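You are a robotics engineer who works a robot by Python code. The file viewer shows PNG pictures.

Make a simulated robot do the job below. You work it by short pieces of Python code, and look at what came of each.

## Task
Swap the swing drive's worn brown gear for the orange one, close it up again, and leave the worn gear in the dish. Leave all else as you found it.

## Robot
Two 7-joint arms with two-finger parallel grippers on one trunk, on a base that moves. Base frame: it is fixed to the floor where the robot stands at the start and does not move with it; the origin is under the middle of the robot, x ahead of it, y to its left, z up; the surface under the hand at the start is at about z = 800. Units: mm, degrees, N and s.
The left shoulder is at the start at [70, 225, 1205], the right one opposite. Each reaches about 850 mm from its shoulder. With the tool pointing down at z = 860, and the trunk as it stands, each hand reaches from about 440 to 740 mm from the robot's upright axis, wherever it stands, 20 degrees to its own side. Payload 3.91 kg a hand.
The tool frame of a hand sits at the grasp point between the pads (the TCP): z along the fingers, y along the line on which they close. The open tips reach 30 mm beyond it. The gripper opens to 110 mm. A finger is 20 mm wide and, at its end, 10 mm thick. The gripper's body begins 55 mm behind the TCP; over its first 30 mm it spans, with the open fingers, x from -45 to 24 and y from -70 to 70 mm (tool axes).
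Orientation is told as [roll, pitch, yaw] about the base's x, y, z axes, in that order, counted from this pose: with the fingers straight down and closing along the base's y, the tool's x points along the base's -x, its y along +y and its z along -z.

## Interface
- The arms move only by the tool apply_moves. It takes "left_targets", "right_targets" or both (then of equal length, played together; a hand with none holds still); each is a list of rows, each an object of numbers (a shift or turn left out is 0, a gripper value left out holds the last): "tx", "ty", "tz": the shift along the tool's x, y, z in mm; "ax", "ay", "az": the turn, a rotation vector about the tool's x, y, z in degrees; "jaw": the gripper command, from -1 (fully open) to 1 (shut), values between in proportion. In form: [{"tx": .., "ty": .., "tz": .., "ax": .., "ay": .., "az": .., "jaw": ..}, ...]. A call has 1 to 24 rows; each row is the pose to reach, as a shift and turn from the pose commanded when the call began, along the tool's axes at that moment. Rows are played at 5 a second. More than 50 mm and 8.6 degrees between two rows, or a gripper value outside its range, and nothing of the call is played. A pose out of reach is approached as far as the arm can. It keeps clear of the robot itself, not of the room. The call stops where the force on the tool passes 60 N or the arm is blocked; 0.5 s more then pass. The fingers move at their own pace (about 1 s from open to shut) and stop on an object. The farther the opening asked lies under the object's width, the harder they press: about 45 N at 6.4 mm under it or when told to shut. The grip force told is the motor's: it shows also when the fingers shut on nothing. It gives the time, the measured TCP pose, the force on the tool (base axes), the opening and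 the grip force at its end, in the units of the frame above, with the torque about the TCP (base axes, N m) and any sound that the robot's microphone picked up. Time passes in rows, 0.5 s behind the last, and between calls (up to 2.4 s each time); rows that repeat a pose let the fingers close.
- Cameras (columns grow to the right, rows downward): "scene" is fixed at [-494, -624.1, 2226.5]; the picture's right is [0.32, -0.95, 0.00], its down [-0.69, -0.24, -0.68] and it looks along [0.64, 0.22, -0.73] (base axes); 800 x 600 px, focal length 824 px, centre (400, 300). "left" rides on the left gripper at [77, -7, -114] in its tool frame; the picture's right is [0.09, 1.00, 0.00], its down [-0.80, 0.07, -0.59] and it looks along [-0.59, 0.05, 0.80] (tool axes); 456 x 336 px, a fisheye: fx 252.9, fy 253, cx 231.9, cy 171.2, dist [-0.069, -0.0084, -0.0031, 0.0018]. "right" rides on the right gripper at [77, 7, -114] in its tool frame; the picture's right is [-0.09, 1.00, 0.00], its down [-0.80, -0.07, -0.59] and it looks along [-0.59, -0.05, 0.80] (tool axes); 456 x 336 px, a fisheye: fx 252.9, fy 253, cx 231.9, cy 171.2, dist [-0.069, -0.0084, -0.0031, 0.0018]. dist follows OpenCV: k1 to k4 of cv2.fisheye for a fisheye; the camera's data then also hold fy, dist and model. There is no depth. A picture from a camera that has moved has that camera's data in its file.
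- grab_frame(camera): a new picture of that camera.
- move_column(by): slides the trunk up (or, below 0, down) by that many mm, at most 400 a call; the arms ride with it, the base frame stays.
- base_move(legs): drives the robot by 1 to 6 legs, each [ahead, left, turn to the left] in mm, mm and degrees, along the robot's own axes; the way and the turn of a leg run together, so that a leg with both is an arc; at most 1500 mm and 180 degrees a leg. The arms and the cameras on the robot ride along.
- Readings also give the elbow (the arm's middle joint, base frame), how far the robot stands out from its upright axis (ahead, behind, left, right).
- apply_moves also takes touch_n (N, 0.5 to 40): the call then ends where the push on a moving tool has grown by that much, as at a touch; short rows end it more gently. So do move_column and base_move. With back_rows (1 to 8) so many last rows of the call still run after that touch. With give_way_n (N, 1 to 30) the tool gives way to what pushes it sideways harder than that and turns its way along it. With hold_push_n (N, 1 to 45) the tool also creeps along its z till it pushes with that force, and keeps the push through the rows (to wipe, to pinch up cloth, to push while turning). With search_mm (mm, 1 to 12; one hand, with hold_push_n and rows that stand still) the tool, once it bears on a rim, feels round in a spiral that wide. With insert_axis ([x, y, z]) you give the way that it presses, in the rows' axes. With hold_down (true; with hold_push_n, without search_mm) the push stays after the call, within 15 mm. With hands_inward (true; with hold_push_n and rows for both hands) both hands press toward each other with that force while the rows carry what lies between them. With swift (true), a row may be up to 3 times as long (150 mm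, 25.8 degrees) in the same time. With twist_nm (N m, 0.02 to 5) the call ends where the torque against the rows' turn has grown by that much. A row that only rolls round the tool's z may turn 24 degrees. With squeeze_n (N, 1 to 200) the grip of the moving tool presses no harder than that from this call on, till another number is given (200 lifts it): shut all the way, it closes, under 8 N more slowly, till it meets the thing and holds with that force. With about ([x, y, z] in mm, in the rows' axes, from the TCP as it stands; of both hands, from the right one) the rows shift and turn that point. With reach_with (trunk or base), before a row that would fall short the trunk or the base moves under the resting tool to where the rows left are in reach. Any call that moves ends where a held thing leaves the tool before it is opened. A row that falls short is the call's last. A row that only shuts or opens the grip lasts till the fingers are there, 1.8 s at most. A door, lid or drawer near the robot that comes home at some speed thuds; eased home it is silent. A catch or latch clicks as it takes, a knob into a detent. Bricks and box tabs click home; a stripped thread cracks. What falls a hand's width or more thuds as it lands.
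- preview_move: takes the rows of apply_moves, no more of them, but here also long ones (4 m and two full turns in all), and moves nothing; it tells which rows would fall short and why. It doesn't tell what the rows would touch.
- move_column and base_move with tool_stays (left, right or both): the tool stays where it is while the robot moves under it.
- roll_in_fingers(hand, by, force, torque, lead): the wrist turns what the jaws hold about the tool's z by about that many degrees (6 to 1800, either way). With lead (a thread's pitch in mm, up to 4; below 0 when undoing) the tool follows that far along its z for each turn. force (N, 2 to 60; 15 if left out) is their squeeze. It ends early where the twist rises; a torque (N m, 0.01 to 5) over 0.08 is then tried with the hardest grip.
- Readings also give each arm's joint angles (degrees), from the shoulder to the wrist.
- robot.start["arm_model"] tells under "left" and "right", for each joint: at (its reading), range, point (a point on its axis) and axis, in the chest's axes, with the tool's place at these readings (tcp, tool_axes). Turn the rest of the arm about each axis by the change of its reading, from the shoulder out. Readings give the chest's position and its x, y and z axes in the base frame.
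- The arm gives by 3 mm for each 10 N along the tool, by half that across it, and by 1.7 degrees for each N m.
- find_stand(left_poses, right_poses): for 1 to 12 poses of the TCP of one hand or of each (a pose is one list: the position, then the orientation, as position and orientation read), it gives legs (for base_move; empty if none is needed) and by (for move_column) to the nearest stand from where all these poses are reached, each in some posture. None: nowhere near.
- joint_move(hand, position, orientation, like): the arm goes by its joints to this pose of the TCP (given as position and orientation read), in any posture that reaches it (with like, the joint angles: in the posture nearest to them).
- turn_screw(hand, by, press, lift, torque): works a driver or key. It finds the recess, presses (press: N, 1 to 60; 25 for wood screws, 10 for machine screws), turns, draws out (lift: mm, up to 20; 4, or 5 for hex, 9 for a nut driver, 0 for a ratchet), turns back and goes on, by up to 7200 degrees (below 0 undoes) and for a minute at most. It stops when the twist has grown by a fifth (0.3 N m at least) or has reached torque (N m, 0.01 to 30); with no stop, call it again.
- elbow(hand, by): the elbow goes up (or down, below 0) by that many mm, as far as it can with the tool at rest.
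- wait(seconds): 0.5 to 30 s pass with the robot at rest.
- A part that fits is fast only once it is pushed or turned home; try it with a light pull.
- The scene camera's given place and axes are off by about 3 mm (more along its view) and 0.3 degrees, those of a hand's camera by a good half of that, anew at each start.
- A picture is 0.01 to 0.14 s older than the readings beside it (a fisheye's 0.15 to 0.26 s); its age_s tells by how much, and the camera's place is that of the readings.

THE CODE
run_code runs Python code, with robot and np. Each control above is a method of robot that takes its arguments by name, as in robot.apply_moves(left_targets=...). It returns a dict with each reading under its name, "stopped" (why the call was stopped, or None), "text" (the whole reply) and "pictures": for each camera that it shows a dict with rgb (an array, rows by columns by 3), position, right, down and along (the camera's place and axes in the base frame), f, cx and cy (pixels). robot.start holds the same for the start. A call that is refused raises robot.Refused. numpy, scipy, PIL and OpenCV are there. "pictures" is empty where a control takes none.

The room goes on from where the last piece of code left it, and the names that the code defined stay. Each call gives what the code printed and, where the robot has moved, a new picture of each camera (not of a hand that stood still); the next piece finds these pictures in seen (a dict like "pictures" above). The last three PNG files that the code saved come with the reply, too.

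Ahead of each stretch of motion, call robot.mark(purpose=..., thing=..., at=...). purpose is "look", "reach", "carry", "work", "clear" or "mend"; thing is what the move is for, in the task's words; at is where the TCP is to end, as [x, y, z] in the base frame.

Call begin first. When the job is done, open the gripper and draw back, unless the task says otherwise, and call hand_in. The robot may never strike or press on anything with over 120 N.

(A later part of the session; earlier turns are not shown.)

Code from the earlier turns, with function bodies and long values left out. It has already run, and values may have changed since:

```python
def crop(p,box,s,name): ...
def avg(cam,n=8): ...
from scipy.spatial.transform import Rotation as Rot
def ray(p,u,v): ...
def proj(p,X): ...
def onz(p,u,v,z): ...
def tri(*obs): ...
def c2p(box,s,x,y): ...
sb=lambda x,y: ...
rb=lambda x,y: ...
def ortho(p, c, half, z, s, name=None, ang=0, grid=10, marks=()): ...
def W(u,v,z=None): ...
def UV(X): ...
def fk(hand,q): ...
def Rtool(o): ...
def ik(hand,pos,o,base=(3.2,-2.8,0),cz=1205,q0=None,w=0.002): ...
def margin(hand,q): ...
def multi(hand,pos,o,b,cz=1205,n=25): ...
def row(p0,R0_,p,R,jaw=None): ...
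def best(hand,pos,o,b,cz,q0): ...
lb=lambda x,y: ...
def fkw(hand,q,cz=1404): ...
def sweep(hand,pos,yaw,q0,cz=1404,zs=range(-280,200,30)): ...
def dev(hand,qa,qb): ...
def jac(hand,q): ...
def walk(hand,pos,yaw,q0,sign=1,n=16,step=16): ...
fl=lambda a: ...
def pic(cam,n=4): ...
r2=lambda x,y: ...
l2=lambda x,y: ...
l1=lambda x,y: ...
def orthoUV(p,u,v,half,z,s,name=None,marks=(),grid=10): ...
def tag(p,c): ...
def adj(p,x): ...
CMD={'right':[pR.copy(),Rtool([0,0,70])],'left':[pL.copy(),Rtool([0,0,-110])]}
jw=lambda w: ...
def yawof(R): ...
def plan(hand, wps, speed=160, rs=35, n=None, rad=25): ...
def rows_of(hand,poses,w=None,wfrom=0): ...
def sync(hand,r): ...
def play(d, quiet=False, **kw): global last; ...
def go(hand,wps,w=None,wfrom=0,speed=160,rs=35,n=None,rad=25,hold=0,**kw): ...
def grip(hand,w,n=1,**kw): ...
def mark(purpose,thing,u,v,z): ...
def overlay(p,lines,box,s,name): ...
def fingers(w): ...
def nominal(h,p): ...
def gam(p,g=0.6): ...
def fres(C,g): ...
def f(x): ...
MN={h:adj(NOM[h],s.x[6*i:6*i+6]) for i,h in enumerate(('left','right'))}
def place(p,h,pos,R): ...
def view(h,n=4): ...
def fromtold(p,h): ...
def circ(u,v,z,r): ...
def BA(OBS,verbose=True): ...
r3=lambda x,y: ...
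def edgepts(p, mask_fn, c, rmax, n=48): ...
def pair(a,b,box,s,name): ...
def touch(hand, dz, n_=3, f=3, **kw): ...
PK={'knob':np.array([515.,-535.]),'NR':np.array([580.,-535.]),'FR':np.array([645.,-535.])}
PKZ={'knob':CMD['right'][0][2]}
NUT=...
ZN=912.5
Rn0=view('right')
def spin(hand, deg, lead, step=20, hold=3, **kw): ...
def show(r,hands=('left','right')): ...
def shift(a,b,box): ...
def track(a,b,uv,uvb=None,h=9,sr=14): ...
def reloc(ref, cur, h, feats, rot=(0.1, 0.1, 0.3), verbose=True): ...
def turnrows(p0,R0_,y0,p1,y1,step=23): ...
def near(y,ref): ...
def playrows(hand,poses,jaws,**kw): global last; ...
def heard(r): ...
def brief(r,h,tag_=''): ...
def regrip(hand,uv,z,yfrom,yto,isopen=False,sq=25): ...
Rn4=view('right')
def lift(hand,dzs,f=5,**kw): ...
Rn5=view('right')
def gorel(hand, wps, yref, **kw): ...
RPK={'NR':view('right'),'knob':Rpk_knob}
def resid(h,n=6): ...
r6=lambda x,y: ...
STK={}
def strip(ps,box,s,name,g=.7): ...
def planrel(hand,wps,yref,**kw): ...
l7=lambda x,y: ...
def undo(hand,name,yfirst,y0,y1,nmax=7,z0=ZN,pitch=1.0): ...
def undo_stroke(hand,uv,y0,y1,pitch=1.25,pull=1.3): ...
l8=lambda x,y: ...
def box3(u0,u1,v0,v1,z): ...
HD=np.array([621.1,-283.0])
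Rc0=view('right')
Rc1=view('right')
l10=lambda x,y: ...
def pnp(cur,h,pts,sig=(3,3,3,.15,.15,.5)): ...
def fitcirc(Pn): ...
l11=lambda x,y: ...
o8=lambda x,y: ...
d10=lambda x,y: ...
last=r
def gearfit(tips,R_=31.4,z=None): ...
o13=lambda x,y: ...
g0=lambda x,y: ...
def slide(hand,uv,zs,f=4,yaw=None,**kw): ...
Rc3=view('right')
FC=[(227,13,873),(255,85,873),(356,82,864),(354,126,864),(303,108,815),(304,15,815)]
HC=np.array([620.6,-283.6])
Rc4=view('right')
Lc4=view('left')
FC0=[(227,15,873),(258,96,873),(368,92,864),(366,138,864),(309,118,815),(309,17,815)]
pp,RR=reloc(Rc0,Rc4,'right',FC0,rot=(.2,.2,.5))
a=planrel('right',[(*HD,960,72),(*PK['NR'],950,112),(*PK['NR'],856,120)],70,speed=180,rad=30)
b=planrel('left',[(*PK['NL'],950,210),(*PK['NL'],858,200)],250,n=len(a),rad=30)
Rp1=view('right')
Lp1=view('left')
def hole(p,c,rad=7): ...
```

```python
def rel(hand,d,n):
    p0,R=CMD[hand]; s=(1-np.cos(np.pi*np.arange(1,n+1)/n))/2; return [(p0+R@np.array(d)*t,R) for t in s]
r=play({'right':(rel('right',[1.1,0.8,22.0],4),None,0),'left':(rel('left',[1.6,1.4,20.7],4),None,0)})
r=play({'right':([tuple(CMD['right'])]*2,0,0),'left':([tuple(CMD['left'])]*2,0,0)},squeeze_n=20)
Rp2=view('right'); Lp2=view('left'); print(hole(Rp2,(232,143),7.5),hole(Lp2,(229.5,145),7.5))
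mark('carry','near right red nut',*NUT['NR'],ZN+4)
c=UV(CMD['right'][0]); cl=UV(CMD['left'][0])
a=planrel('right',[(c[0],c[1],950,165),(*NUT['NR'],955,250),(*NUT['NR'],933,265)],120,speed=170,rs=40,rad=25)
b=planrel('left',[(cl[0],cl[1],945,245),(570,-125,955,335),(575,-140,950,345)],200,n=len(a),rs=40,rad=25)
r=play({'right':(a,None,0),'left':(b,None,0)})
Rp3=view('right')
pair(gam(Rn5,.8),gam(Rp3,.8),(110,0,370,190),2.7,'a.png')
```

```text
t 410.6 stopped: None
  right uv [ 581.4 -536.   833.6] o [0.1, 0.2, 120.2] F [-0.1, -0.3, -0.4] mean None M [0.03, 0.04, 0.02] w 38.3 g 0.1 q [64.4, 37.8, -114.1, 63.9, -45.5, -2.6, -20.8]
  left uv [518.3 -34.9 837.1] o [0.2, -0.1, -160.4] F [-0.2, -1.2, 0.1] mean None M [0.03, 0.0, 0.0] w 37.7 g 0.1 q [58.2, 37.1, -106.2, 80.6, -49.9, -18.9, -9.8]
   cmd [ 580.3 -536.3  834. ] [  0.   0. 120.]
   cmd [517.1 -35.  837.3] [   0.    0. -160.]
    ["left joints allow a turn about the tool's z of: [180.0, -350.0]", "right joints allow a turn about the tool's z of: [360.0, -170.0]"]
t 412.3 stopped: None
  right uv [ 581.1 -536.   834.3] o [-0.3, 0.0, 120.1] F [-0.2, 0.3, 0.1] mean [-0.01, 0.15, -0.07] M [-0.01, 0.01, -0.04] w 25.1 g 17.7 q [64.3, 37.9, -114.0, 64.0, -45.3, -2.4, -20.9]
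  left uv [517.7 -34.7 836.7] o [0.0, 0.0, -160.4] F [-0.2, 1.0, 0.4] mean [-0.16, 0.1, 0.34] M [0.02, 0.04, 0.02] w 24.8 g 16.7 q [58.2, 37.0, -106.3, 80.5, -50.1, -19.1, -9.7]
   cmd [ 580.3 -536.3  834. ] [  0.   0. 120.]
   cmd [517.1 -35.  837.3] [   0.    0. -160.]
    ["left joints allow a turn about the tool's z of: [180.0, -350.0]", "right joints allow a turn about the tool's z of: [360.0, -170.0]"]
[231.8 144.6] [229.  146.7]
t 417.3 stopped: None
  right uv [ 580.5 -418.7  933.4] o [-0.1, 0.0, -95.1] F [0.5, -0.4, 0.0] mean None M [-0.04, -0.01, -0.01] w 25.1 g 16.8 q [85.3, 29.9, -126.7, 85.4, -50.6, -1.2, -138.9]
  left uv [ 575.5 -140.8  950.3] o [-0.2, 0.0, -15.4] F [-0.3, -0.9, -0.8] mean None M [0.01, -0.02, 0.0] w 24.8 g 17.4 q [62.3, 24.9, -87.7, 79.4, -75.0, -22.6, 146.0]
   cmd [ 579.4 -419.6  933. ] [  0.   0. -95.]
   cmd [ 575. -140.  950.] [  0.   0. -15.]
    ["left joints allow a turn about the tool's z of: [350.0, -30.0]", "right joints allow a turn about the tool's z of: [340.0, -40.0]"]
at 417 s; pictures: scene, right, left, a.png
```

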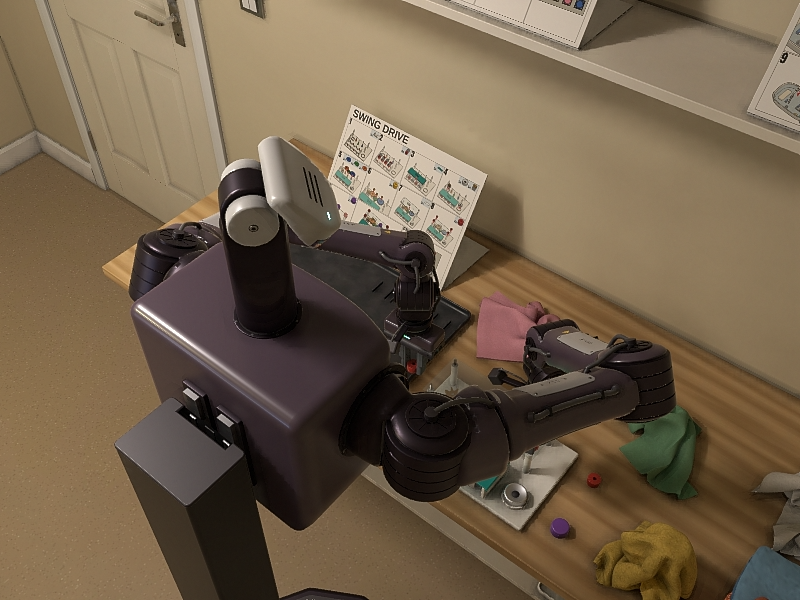

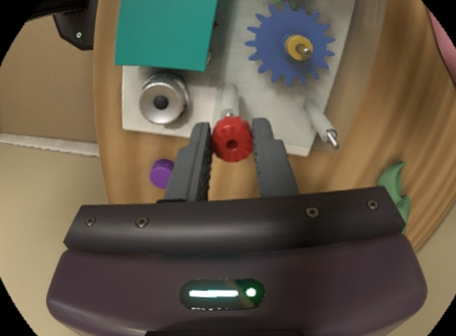

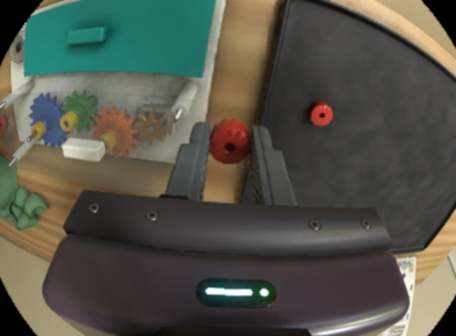

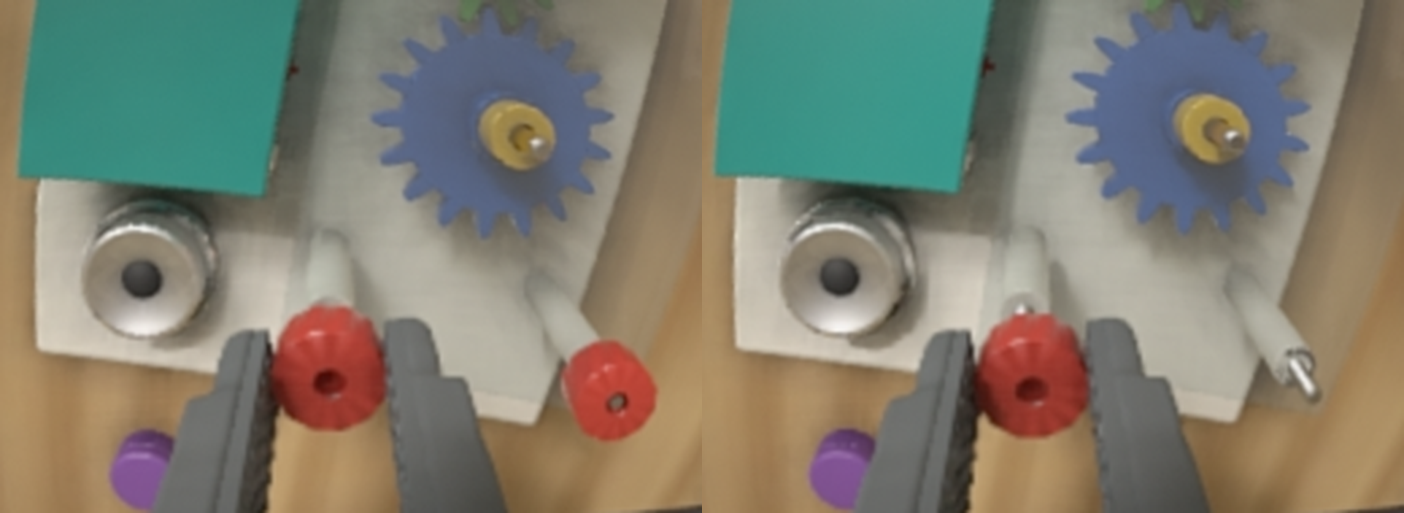

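```python
FN=[(162,103,826),(304,50,880),(208,70,848),(118,64,848),(125,129,812),(306,155,812),(218,26,815),(160,172,817)]
pp,RR=reloc(Rn5,Rp3,'right',FN[:7],rot=(.2,.2,.5)); print(UV(pp),yawof(RR))
print(hole(Rn5,(232,141.5),7.5),hole(Rp3,(232,144),7.5),shift(Rn5,Rp3,(214,120,250,160)))
CMD['right']=[pp,CMD['right'][1]]
ECC=np.array([-1.5,0,0])
def tcp_for(uv,z,yaw,ecc): return W(*uv,z)-Rtool([0,0,yaw])@ecc
t0=UV(tcp_for(NUT['NR'],928,265,ECC)); print(t0)
r=gorel('right',[(*t0,265)],265,speed=25,n=4)
Rp4=view('right'); pp,RR=reloc(Rn5,Rp4,'right',FN[:7],rot=(.2,.2,.5)); print(UV(pp),yawof(RR))
CMD['right']=[pp,CMD['right'][1]]
r=slide('right',t0[:2],[927,925.5,924,922.5,921,919.5,918,916.5,915,913.5,912],f=4)
Rp5=view('right'); pp,RR=reloc(Rn5,Rp5,'right',FN[:7],rot=(.2,.2,.5)); print(UV(pp),yawof(RR))
strip([Rn4,Rp4,Rp5],(200,90,264,170),8,'a.png')
```

```text
reloc d [2.31, -1.21, -0.11] [0.17, 0.19, -0.29] res [-0.   0.1  0.   0.1  0.  -0.3 -0.2  0.1  0.   0.1 -0.2 -0.2  0.6  0.1] cc [1.0, 0.91, 0.98, 0.99, 1.0, 0.99, 0.98]
[ 581.7 -420.8  932.9] [ -0.2   0.2 -95.3]
[230.9 141.2] [231.2 143.9] [0.49, 2.61, 0.98]
[ 579.  -418.2  928. ]
t 418.6 stopped: None
  right uv [ 575.8 -416.7  929.3] o [-0.1, 0.1, -95.3] F [0.2, 1.0, -0.9] mean None M [-0.01, -0.02, 0.03] w 25.1 g 17.4 q [84.6, 29.6, -126.8, 85.3, -50.2, -1.8, -138.5]
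   cmd [ 579.  -418.2  928. ] [  0.   0. -95.]
    ["right joints allow a turn about the tool's z of: [340.0, -40.0]"]
reloc d [-0.1, -0.1, -0.51] [0.08, 0.21, -0.06] res [-0.   0.  -0.  -0.   0.2 -0.1 -0.3  0.   0.1  0.1 -0.3 -0.1  0.2 -0. ] cc [0.99, 0.92, 0.99, 0.99, 1.0, 0.99, 0.99]
[ 578.9 -418.3  927.5] [ -0.2   0.1 -95.1]
t 420.9 stopped: stopped in row 9 (right hand): the force on the tool changed by as much as was asked; the commanded pose now lies on the row's line, as far along as the tool got
  right uv [ 577.7 -417.8  916.6] o [-0.2, 0.0, -95.3] F [-0.7, -2.8, 0.1] mean None M [-0.1, 0.01, -0.02] w 25.1 g 17.2 q [83.2, 28.7, -127.1, 83.6, -49.3, -1.9, -139.0]
   cmd [ 577.7 -417.8  916.6] [ -0.2   0.  -95.3]
    ["right joints allow a turn about the tool's z of: [340.0, -40.0]", "stopped in row 9 (right hand): the force on the tool changed by as much as was asked; the commanded pose now lies on the row's line, as far along as the tool got"]
reloc d [0.02, -0.89, -0.1] [-0.08, 0.24, -0.06] res [-0.2 -0.  -0.1 -0.1  0.3  0.  -1.3 -0.1  0.2  0.3 -0.2 -0.1  0.6  0.1] cc [0.99, 0.89, 0.98, 0.95, 1.0, 0.98, 0.98]
[ 579.  -419.   916.5] [ -0.2  -0.1 -95.1]
at 421 s; pictures: scene, right, a.png
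```

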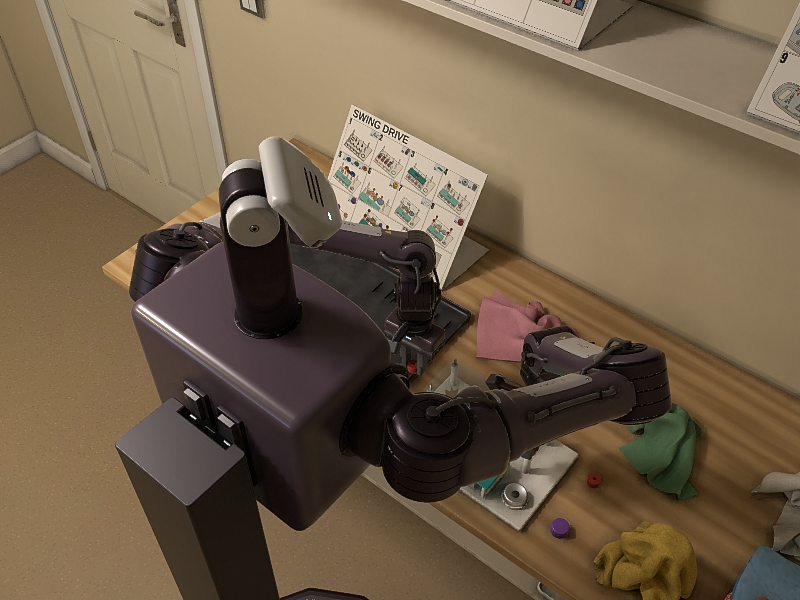

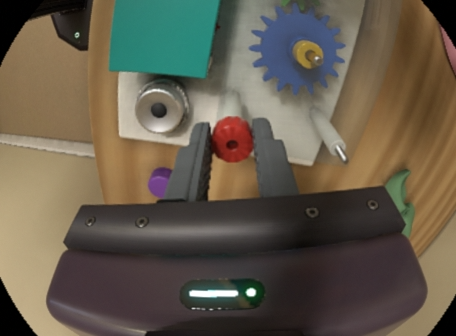

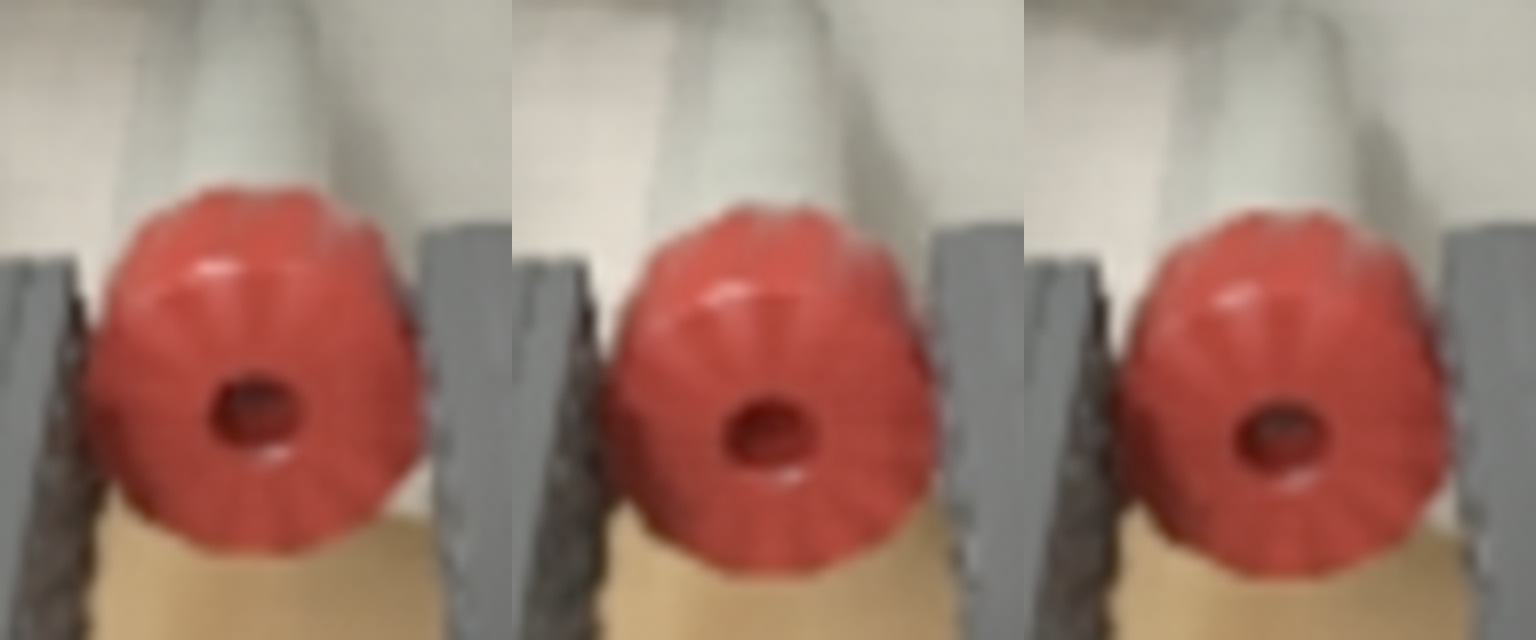

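```python
def do_stroke(hand,uv,z0,y0,y1,ecc=np.zeros(3),pitch=1.0,pre=0.0,end=0.0,step=23,hold=3,tw=0.15,**kw):
    # z0: free height at the start; pre: extra push (mm); end: offset of the last rows from the free height
    n=int(np.ceil(abs(y1-y0)/step))+1; s=np.r_[0.5,np.arange(1.5,n-1,1.),n-1]/(n-1); ps=[]
    if pre: ps.append((tcp_for(uv,z0-pre,y0,ecc),Rtool([0,0,y0])))
    for t in s:
        y=y0+(y1-y0)*t; ps.append((tcp_for(uv,z0-pre-pitch*(y0-y)/360,y,ecc),Rtool([0,0,y])))
    e=(tcp_for(uv,z0+end-pitch*(y0-y1)/360,y1,ecc),Rtool([0,0,y1])); ps+=[e]*hold
    r=playrows(hand,ps,[None]*len(ps),**({'twist_nm':tw} if tw else {}),**kw)
    if r['stopped']:
        y=near(r[hand+'_orientation'][2],(y0+y1)/2); CMD[hand]=[tcp_for(uv,z0-pre-pitch*(y0-y)/360,y,ecc),Rtool([0,0,y])]
    return r
CMD['right']=[W(579.0,-418.2,916.5),Rtool([0,0,265])]
NUT['NR']=np.array([579.2,-419.6]); ECC=np.array([-0.7,0,0])
mark('work','near right red nut',*NUT['NR'],ZN)
r=do_stroke('right',NUT['NR'],916.5,265,-25,ECC,pre=1.3,end=1.5); brief(r,'right','first')
Rp6=view('right'); strip([Rp5,Rp6],(200,90,264,170),8,'a.png')
```

```text
first t 424.6 [ 575.1 -419.7  915.9] yaw -24.8 F [-0.16, -3.77, -3.92] Mz 0.05 w 24.8 g 16.7 J7 125.7 []
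at 425 s; pictures: scene, right, a.png
```

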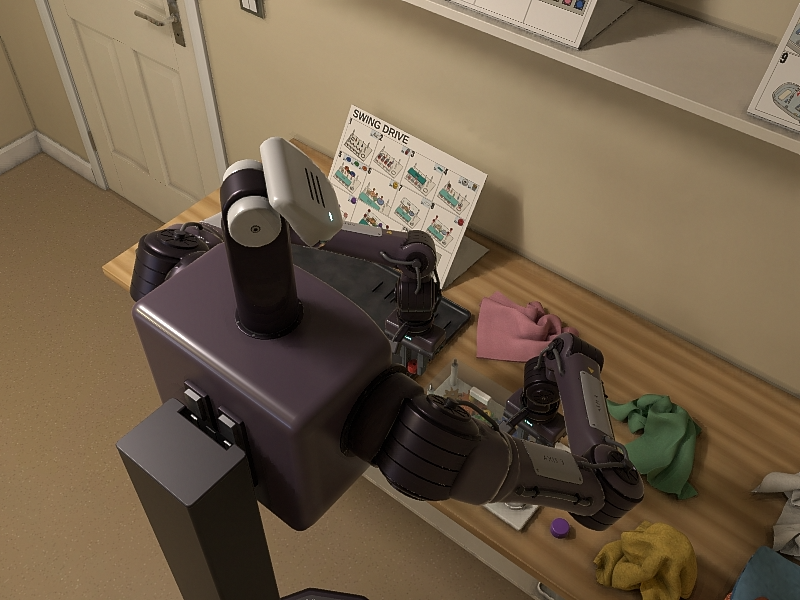

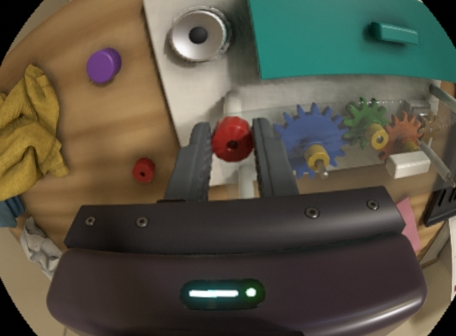

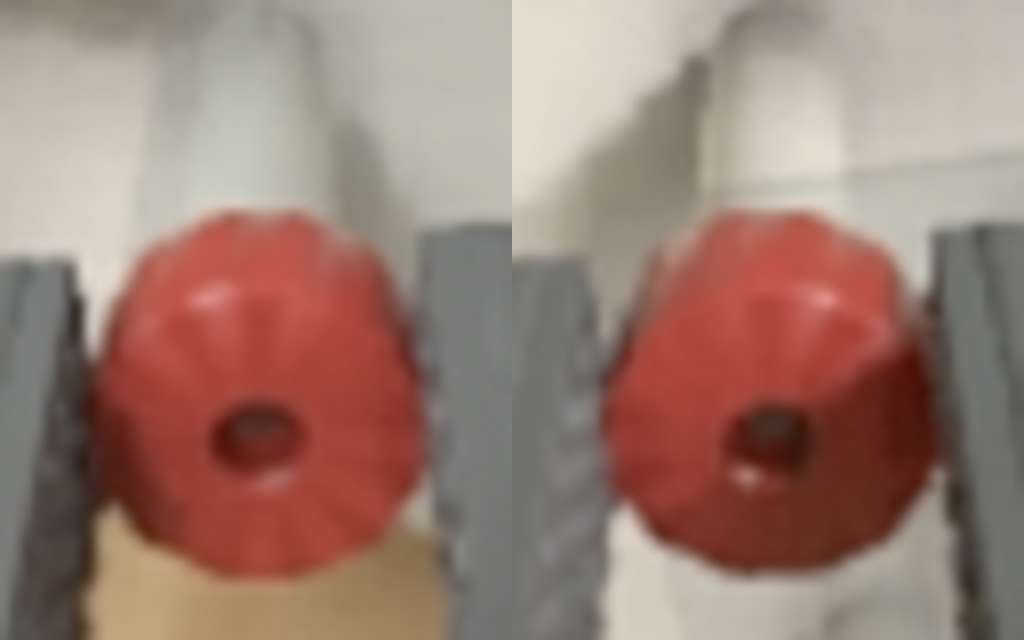

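```python
DONE={'NR':290.}
def rundown(hand,name,z0,ytop,ybot,ycur,sq=16,nmax=8,slow_from=1050):
    for k in range(nmax):
        z=z0-min(DONE[name],1440)/360
        r=regrip(hand,NUT[name],z,ycur,ytop,sq=sq)
        if r['stopped']: brief(r,hand,'regrip'); return False
        slow=DONE[name]+(ytop-ybot)>1250
        r=do_stroke(hand,NUT[name],z,ytop,ybot,step=15.5 if slow else 23,hold=2,tw=0.12)
        ycur=near(r[hand+'_orientation'][2],(ytop+ybot)/2) if r['stopped'] else ybot
        DONE[name]+=ytop-ycur; brief(r,hand,'%s %d'%(name,DONE[name])); STK.setdefault(name+'on',[]).append(view(hand,2))
        if r['stopped']: return True
        if np.hypot(*r[hand+'_mean force'][:2])>7 or DONE[name]>1900: return False
    return False
NUT['NR']=NUT['NR']+[0.2,-0.4]
ok=rundown('right','NR',916.8,265,-25,-25); print(ok); print(last['text'])
strip(STK['NRon'],(207,108,257,168),6,'a.png')
```

```text
NR 580 t 434.3 [ 577.  -419.   916.6] yaw -25.1 F [-2.13, -2.0, 0.66] Mz 0.02 w 24.5 g 13.5 J7 124.4 []
NR 870 t 442.9 [ 577.  -419.1  916. ] yaw -25.4 F [-1.72, -2.25, 0.07] Mz 0.0 w 24.7 g 13.0 J7 125.2 []
NR 1160 t 451.9 [ 575.3 -418.6  915. ] yaw -25.3 F [-2.6, -0.11, 0.44] Mz -0.01 w 25.2 g 12.9 J7 124.7 []
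NR 1444 t 462.0 [ 574.9 -418.7  915.2] yaw -19.5 F [-2.5, -0.1, 0.4] Mz -0.09 w 23.4 g 13.2 J7 118.9 ['stopped in row 21 (right hand): the torque grew by the amount asked; the commanded pose is now the measured one']
True
time_s: 462.0
left_position: [491.2, -329.1, 950.2]
left_orientation: [-0.2, 0.0, -15.4]
left_ft_force: [0.4, -0.6, 0.0]
left_moment: [0.01, -0.01, 0.0]
left_width: 24.8
left_grasp_force: 16.3
left_joint angles: [62.4, 24.9, -87.7, 79.3, -74.9, -22.5, 145.9]
left_elbow: [438.8, -50.9, 1286.3]
right_position: [397.0, -590.1, 915.2]
right_orientation: [-0.1, 0.3, -19.5]
right_ft_force: [-2.5, -0.1, 0.4]
right_moment: [0.02, -0.02, -0.09]
right_width: 23.4
right_grasp_force: 13.2
right_joint angles: [44.8, 33.9, -65.1, 76.3, -76.1, -34.1, 118.9]
right_elbow: [132.4, -698.5, 1236.5]
right joints allow a turn about the tool's z of: [60.0, -320.0]
trunk travel left (down, up): [-910.0, 30.0]
robot x, y, heading: [17.0, -252.9, -20.3]
stands out: [552.0, 265.0, 401.0, 457.0]
chest position: [26.0, -256.6, 1414.0]
chest axes: [[0.9374, -0.3481, -0.0041], [0.3481, 0.9374, 0.0005], [0.0037, -0.0019, 1.0]]
stopped in row 21 (right hand): the torque grew by the amount asked; the commanded pose is now the measured one
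at 462 s; pictures: scene, right, a.png
```

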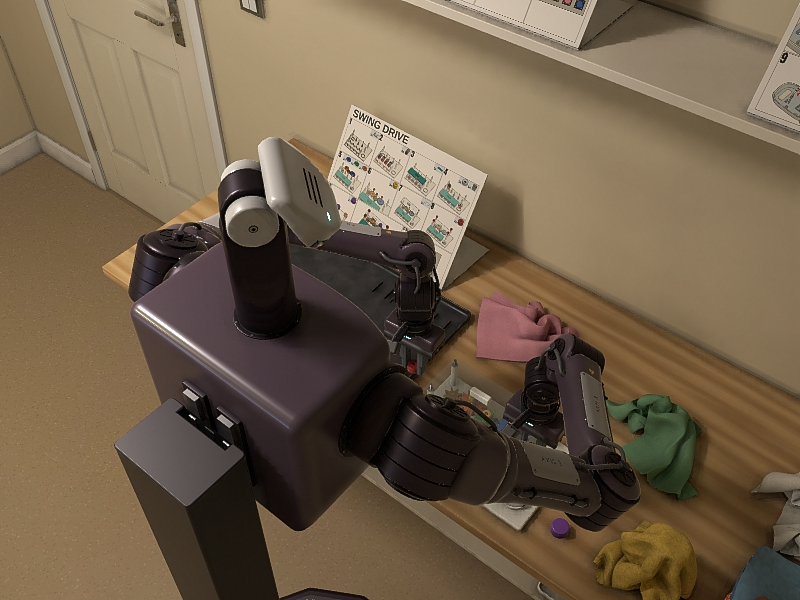

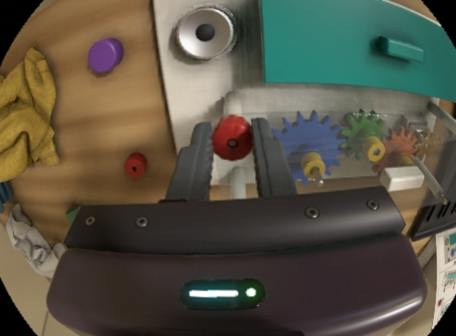

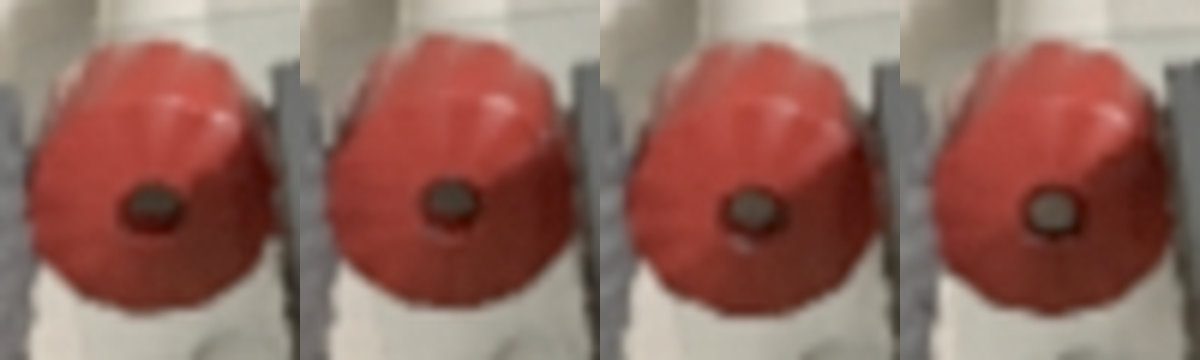

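```python
def snug(hand,tq=0.25,deg=30,sq=40):
    p0,R=CMD[hand]; p0=p0.copy(); y0=yawof(R)[2]
    ps=[(p0,R)]+[(p0,Rtool([0,0,y0-d])) for d in np.arange(2,deg+1,2)]
    r=playrows(hand,ps,[0]+[None]*(len(ps)-1),twist_nm=tq,squeeze_n=sq)
    brief(r,hand,'snug from %.1f'%y0); print('   M',r[hand+'_moment'])
    if r['stopped']: CMD[hand]=[p0,Rtool([0,0,r[hand+'_orientation'][2]])]
    return r
CMD['right'][0]=CMD['right'][0]+W(-0.3,-0.1,0)
r=snug('right'); Rs=view('right'); strip([STK['NRon'][-1],Rs,Rn0],(207,108,257,168),8,'a.png')
```

```text
snug from -19.5 t 466.2 [ 575.  -418.4  915.1] yaw -33.0 F [1.7, 0.7, 0.3] Mz 0.09 w 23.3 g 38.5 J7 131.4 ['stopped in row 9 (right hand): the torque grew by the amount asked; the commanded pose is now the measured one']
   M [0.01, 0.05, 0.09]
at 466 s; pictures: scene, right, a.png
```

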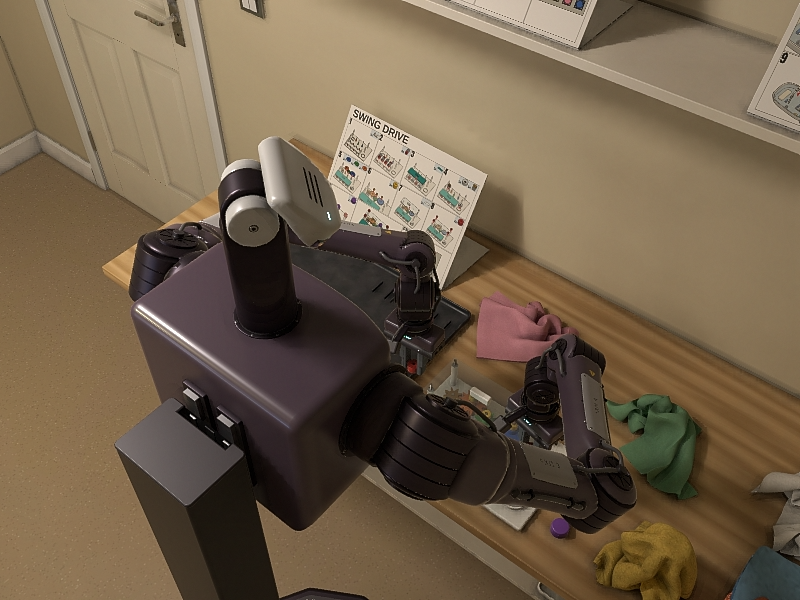

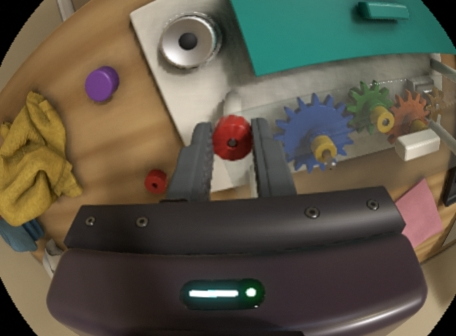

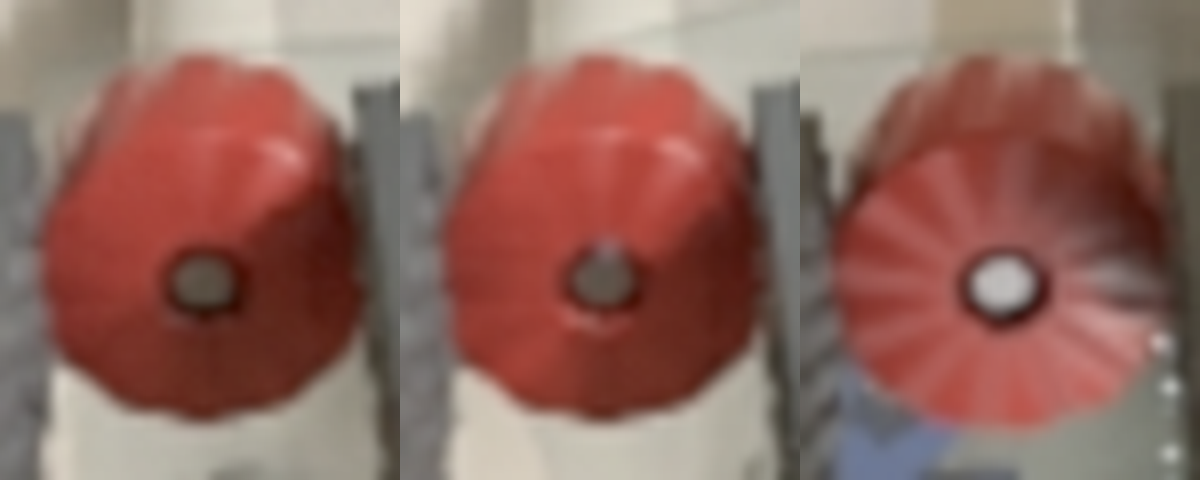

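```python
def snug2(hand,tq=0.2,deg=14,st_=1.0):
    p0,R=CMD[hand]; p0=p0.copy(); y0=yawof(R)[2]
    ps=[(p0,Rtool([0,0,y0-d])) for d in np.arange(st_,deg+.1,st_)]
    r=playrows(hand,ps,[None]*len(ps),twist_nm=tq)
    brief(r,hand,'snug from %.1f'%y0); print('   M',r[hand+'_moment'])
    if r['stopped']: CMD[hand]=[p0,Rtool([0,0,r[hand+'_orientation'][2]])]
    return r
r=snug2('right',0.2)
```

```text
snug from -33.0 t 467.6 [ 574.9 -418.3  915.1] yaw -35.6 F [2.0, 0.8, 0.0] Mz 0.15 w 23.3 g 38.2 J7 133.7 ['stopped in row 4 (right hand): the torque grew by the amount asked; the commanded pose is now the measured one']
   M [-0.18, 0.06, 0.15]
at 468 s; pictures: scene
```

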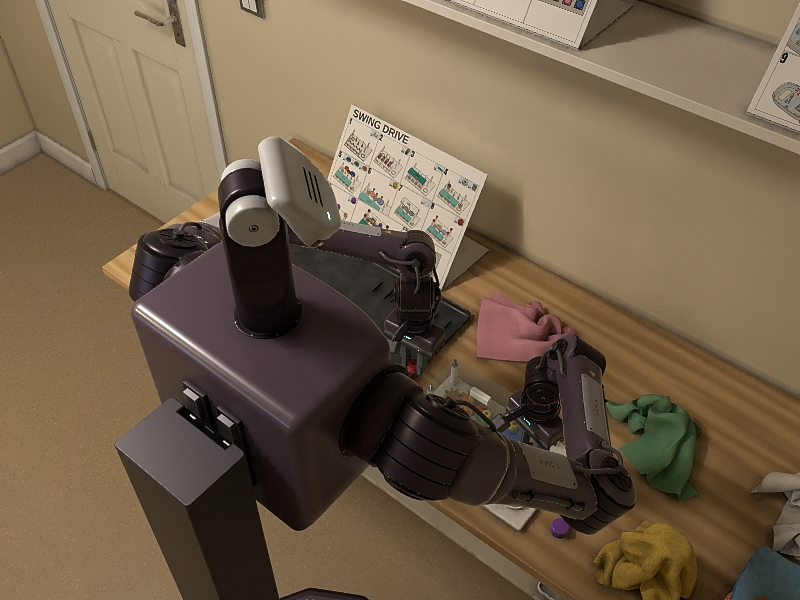

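```python
Rt_NR=view('right')
mark('clear','near right red nut',*NUT['NR'],955)
r=grip('right',38,quiet=True)
mark('carry','near left red nut',*NUT['NL'],ZN+4)
a=planrel('right',[(*NUT['NR'],955,-20),(*PK['FR'],945,70),(*PK['FR'],854,120)],-35,speed=170,rs=40,rad=25)
b=planrel('left',[(*NUT['NL'],948,345),(*NUT['NL'],932,345)],345,n=8,rad=15)
r=play({'right':(a,None,0),'left':([tuple(CMD['left'])]*(len(a)-8)+b,None,0)})
Rp7=view('right'); Lp7=view('left'); refNL=STK['NL'][-1]
pair(gam(refNL,.8),gam(Lp7,.8),(0,0,300,200),2.4,'a.png')
print(UV(refNL['tp']),hole(refNL,(229.5,145.8),7.5),hole(Lp7,(229.5,146),7.5),shift(refNL,Lp7,(212,122,248,162)))
```

```text
t 474.6 stopped: None
  right uv [ 641.8 -532.5  855.5] o [0.4, -0.3, 120.3] F [0.0, -0.4, 0.2] mean None M [0.02, 0.01, -0.02] w 37.9 g 0.0 q [66.1, 29.0, -111.1, 48.0, -52.0, 4.5, -26.1]
  left uv [ 580.2 -181.2  932.9] o [-0.1, 0.0, -15.5] F [0.1, 0.5, -0.3] mean None M [0.04, 0.02, 0.0] w 24.8 g 16.6 q [61.5, 16.8, -88.4, 71.0, -73.4, -23.3, 145.3]
   cmd [ 645. -535.  854.] [  0.   0. 120.]
   cmd [ 580.7 -181.4  932. ] [  0.   0. -15.]
    ["left joints allow a turn about the tool's z of: [350.0, -30.0]", "right joints allow a turn about the tool's z of: [360.0, -170.0]"]
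[ 580.7 -181.4  918.9] [230.8 146.4] [231.3 148. ] [-0.1, 1.31, 0.98]
at 475 s; pictures: scene, right, left, a.png
```

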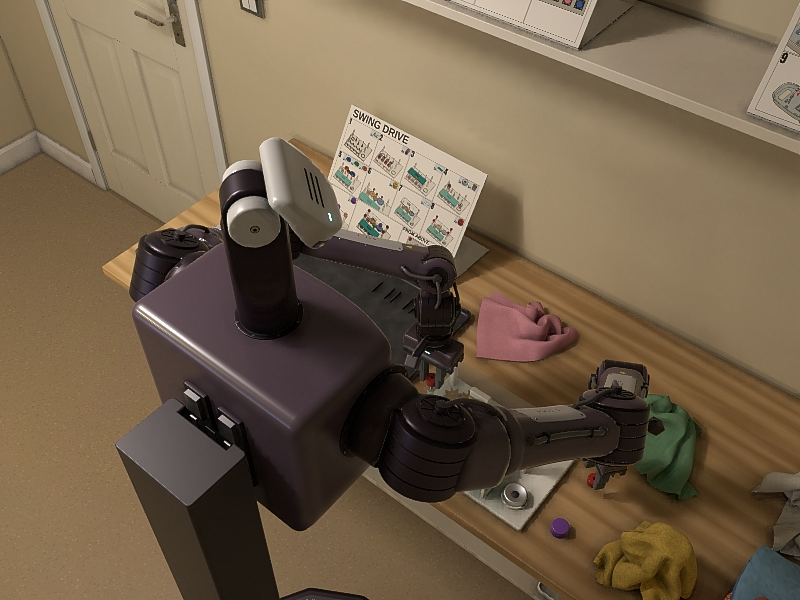

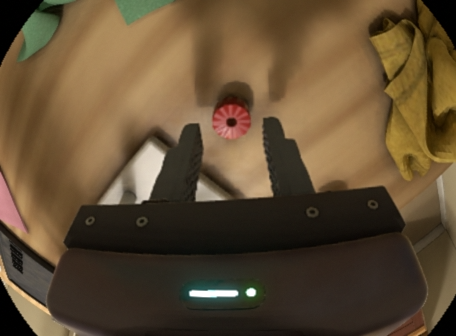

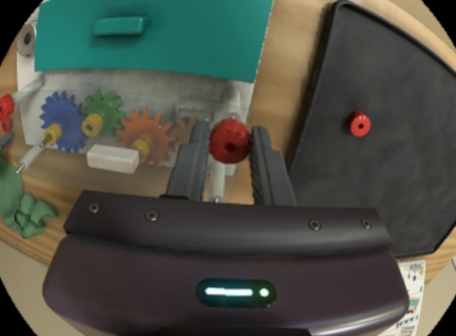

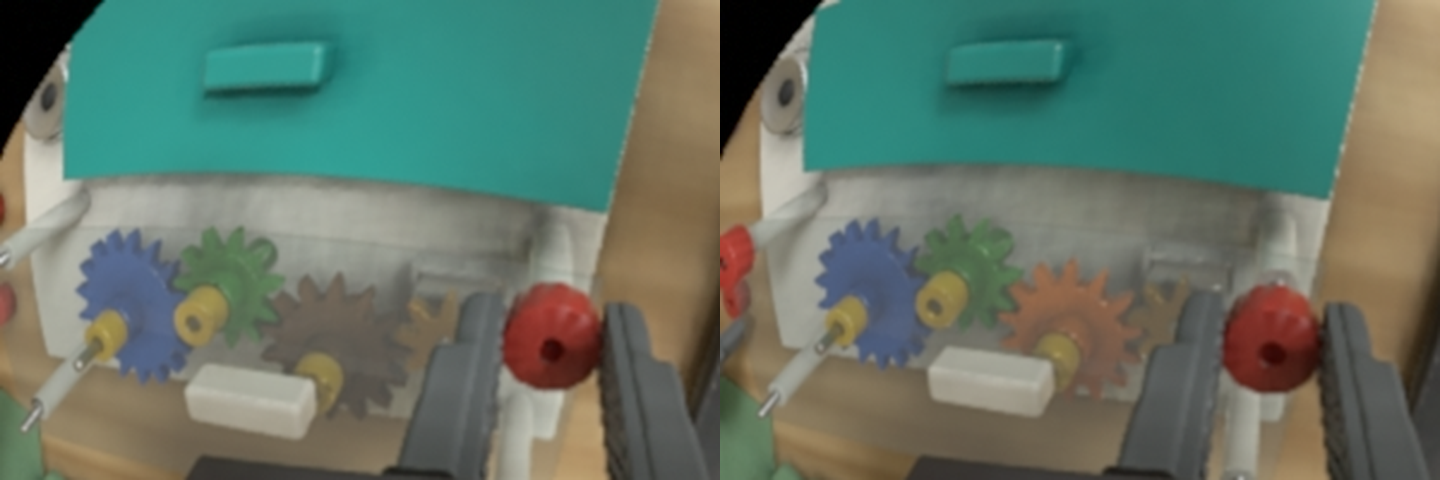

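```python
FNL=[(133,24,864),(90,28,864),(251,86,848),(28,73,848),(82,133,873),(44,138,873),(13,175,891)]
pp,RR=reloc(refNL,Lp7,'left',FNL,rot=(.2,.2,.5)); print(UV(pp),yawof(RR))
CMD['left']=[pp,CMD['left'][1]]
ECC=np.array([-0.6,0,0]); NUT['NL']=np.array([580.7,-181.4])
t0=UV(tcp_for(NUT['NL'],927.5,345,ECC)); print(t0)
r=gorel('left',[(*t0,345)],345,speed=25,n=3)
Lp8=view('left'); pp,RR=reloc(refNL,Lp8,'left',FNL,rot=(.2,.2,.5)); print(UV(pp),yawof(RR))
CMD['left']=[pp,CMD['left'][1]]
r=slide('left',t0[:2],[926.5,925,923.5,922,920.5,919,917.5,916,914.5,913,911.5],f=4)
Lp9=view('left'); pp,RR=reloc(refNL,Lp9,'left',FNL,rot=(.2,.2,.5)); print(UV(pp),yawof(RR))
strip([refNL,Lp8,Lp9],(198,90,262,170),8,'a.png')
```

```text
reloc d [0.91, -2.45, 0.26] [0.24, 0.08, -0.48] res [ 0.2 -0.  -0.1  0.   0.1  0.  -0.2  0.2 -0.2  0.1 -0.1 -0.1  1.3 -1.5] cc [0.97, 0.98, 0.95, 1.0, 0.91, 0.96, 0.88]
[ 581.6 -183.8  932.3] [  0.2   0.1 -15.5]
[ 580.1 -181.5  927.5]
t 475.7 stopped: None
  left uv [ 579.3 -179.5  926.9] o [-0.2, 0.0, -15.4] F [-0.9, -0.8, -0.3] mean None M [-0.04, 0.0, 0.03] w 24.8 g 16.7 q [60.9, 17.2, -88.6, 71.0, -72.7, -23.5, 144.8]
   cmd [ 580.1 -181.5  927.5] [  0.   0. -15.]
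    ["left joints allow a turn about the tool's z of: [350.0, -40.0]"]
reloc d [-0.19, 0.7, -0.39] [0.04, 0.01, -0.52] res [ 0.2 -0.1  0.  -0.  -0.  -0.  -0.2  0.2 -0.3  0.1 -0.1  0.1  0.5 -0.5] cc [0.98, 0.99, 0.94, 1.0, 0.94, 0.97, 0.92]
[ 579.9 -180.7  927.1] [  0.    0.  -15.5]
t 476.7 stopped: stopped in row 3 (left hand): the force on the tool changed by as much as was asked; the commanded pose now lies on the row's line, as far along as the tool got
  left uv [ 579.9 -179.4  926.3] o [-0.1, 0.0, -15.4] F [-0.5, 0.9, -0.8] mean None M [0.01, -0.05, 0.0] w 24.8 g 17.1 q [60.9, 17.0, -88.6, 70.7, -72.6, -23.5, 144.7]
   cmd [ 579.9 -179.4  926.3] [ -0.1   0.  -15.4]
    ["left joints allow a turn about the tool's z of: [350.0, -40.0]", "stopped in row 3 (left hand): the force on the tool changed by as much as was asked; the commanded pose now lies on the row's line, as far along as the tool got"]
reloc d [0.11, 0.68, -0.27] [0.06, 0.05, -0.48] res [ 0.2 -0.   0.  -0.   0.  -0.  -0.2  0.1 -0.2  0.2 -0.  -0.   0.4 -0.5] cc [0.98, 0.99, 0.94, 1.0, 0.95, 0.97, 0.91]
[ 580.2 -180.8  926. ] [  0.    0.1 -15.5]
at 477 s; pictures: scene, left, a.png
```

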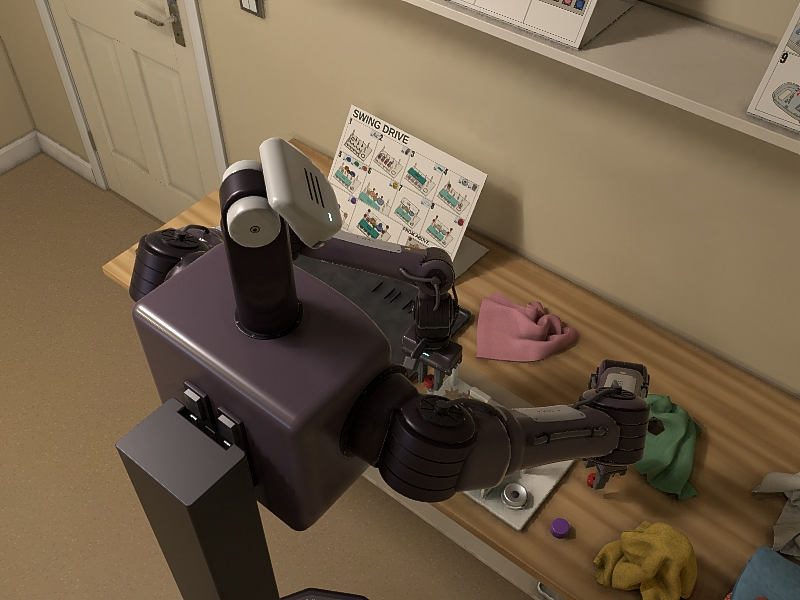

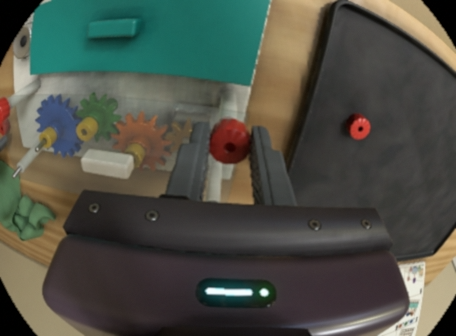

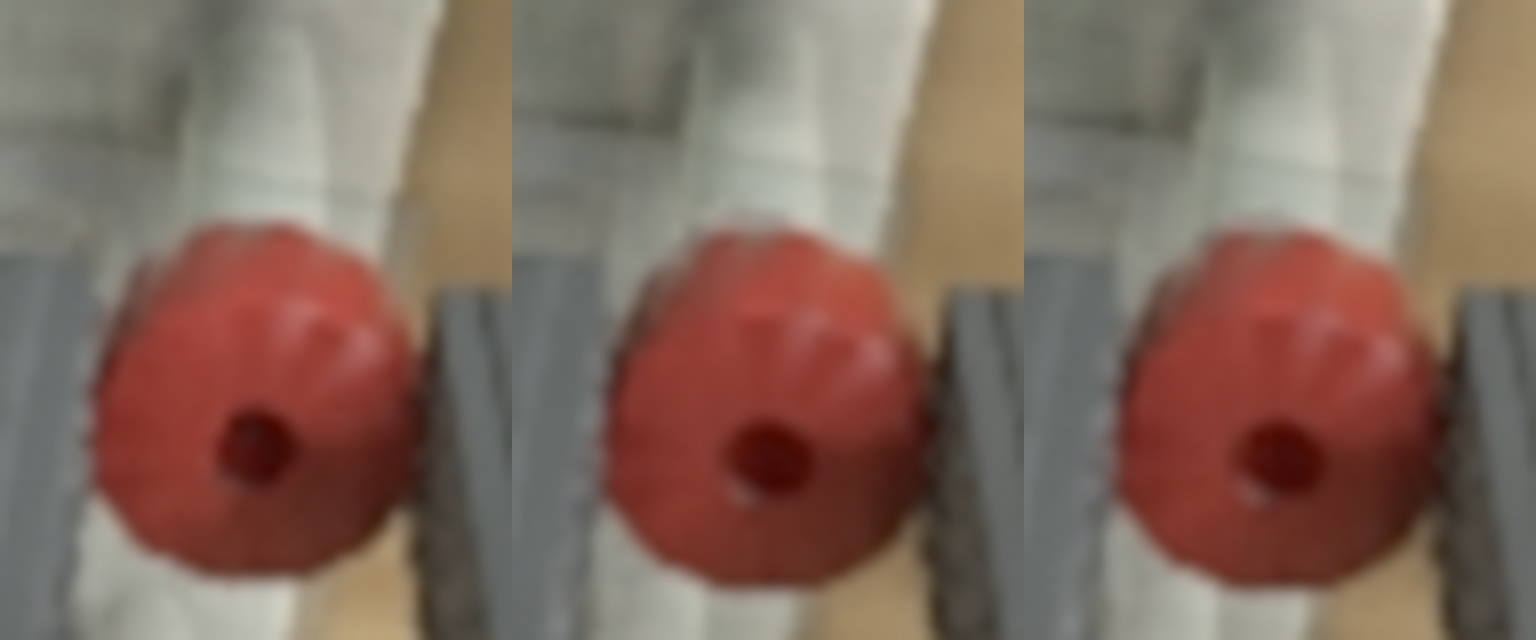

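```python
CMD['left']=[pp,CMD['left'][1]]
t0=np.array([580.2,-182.0])
r=playrows('left',[(W(580.2,-181.2,926.8),CMD['left'][1]),(W(*t0,926.8),CMD['left'][1])],[None,None])
r=slide('left',t0,[926,925,923.5,922,920.5,919,917.5,916,914.5,913,911.5],f=4)
Lp9=view('left'); pp,RR=reloc(refNL,Lp9,'left',FNL,rot=(.2,.2,.5)); print(UV(pp),yawof(RR))
strip([refNL,Lp8,Lp9],(198,90,262,170),8,'a.png')
```

```text
t 479.7 stopped: stopped in row 9 (left hand): the force on the tool changed by as much as was asked; the commanded pose now lies on the row's line, as far along as the tool got
  left uv [ 579.7 -181.6  916.2] o [-0.1, 0.0, -15.4] F [-0.3, 0.2, -1.0] mean None M [0.01, -0.03, 0.04] w 24.8 g 17.0 q [60.1, 16.1, -89.1, 68.9, -71.3, -23.7, 143.6]
   cmd [ 579.7 -181.6  916.2] [ -0.1   0.  -15.4]
    ["left joints allow a turn about the tool's z of: [350.0, -180.0]", "stopped in row 9 (left hand): the force on the tool changed by as much as was asked; the commanded pose now lies on the row's line, as far along as the tool got"]
reloc d [0.44, -0.19, 0.14] [-0.01, -0.0, -0.54] res [ 0.   0.1  0.1 -0.  -0.  -0.1 -0.  -0.   0.   0.2 -0.1  0.1  0.  -0.2] cc [0.97, 0.98, 0.95, 1.0, 0.97, 0.98, 0.9]
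[ 580.6 -182.2  916.3] [ -0.   -0.  -15.5]
at 480 s; pictures: scene, left, a.png
```

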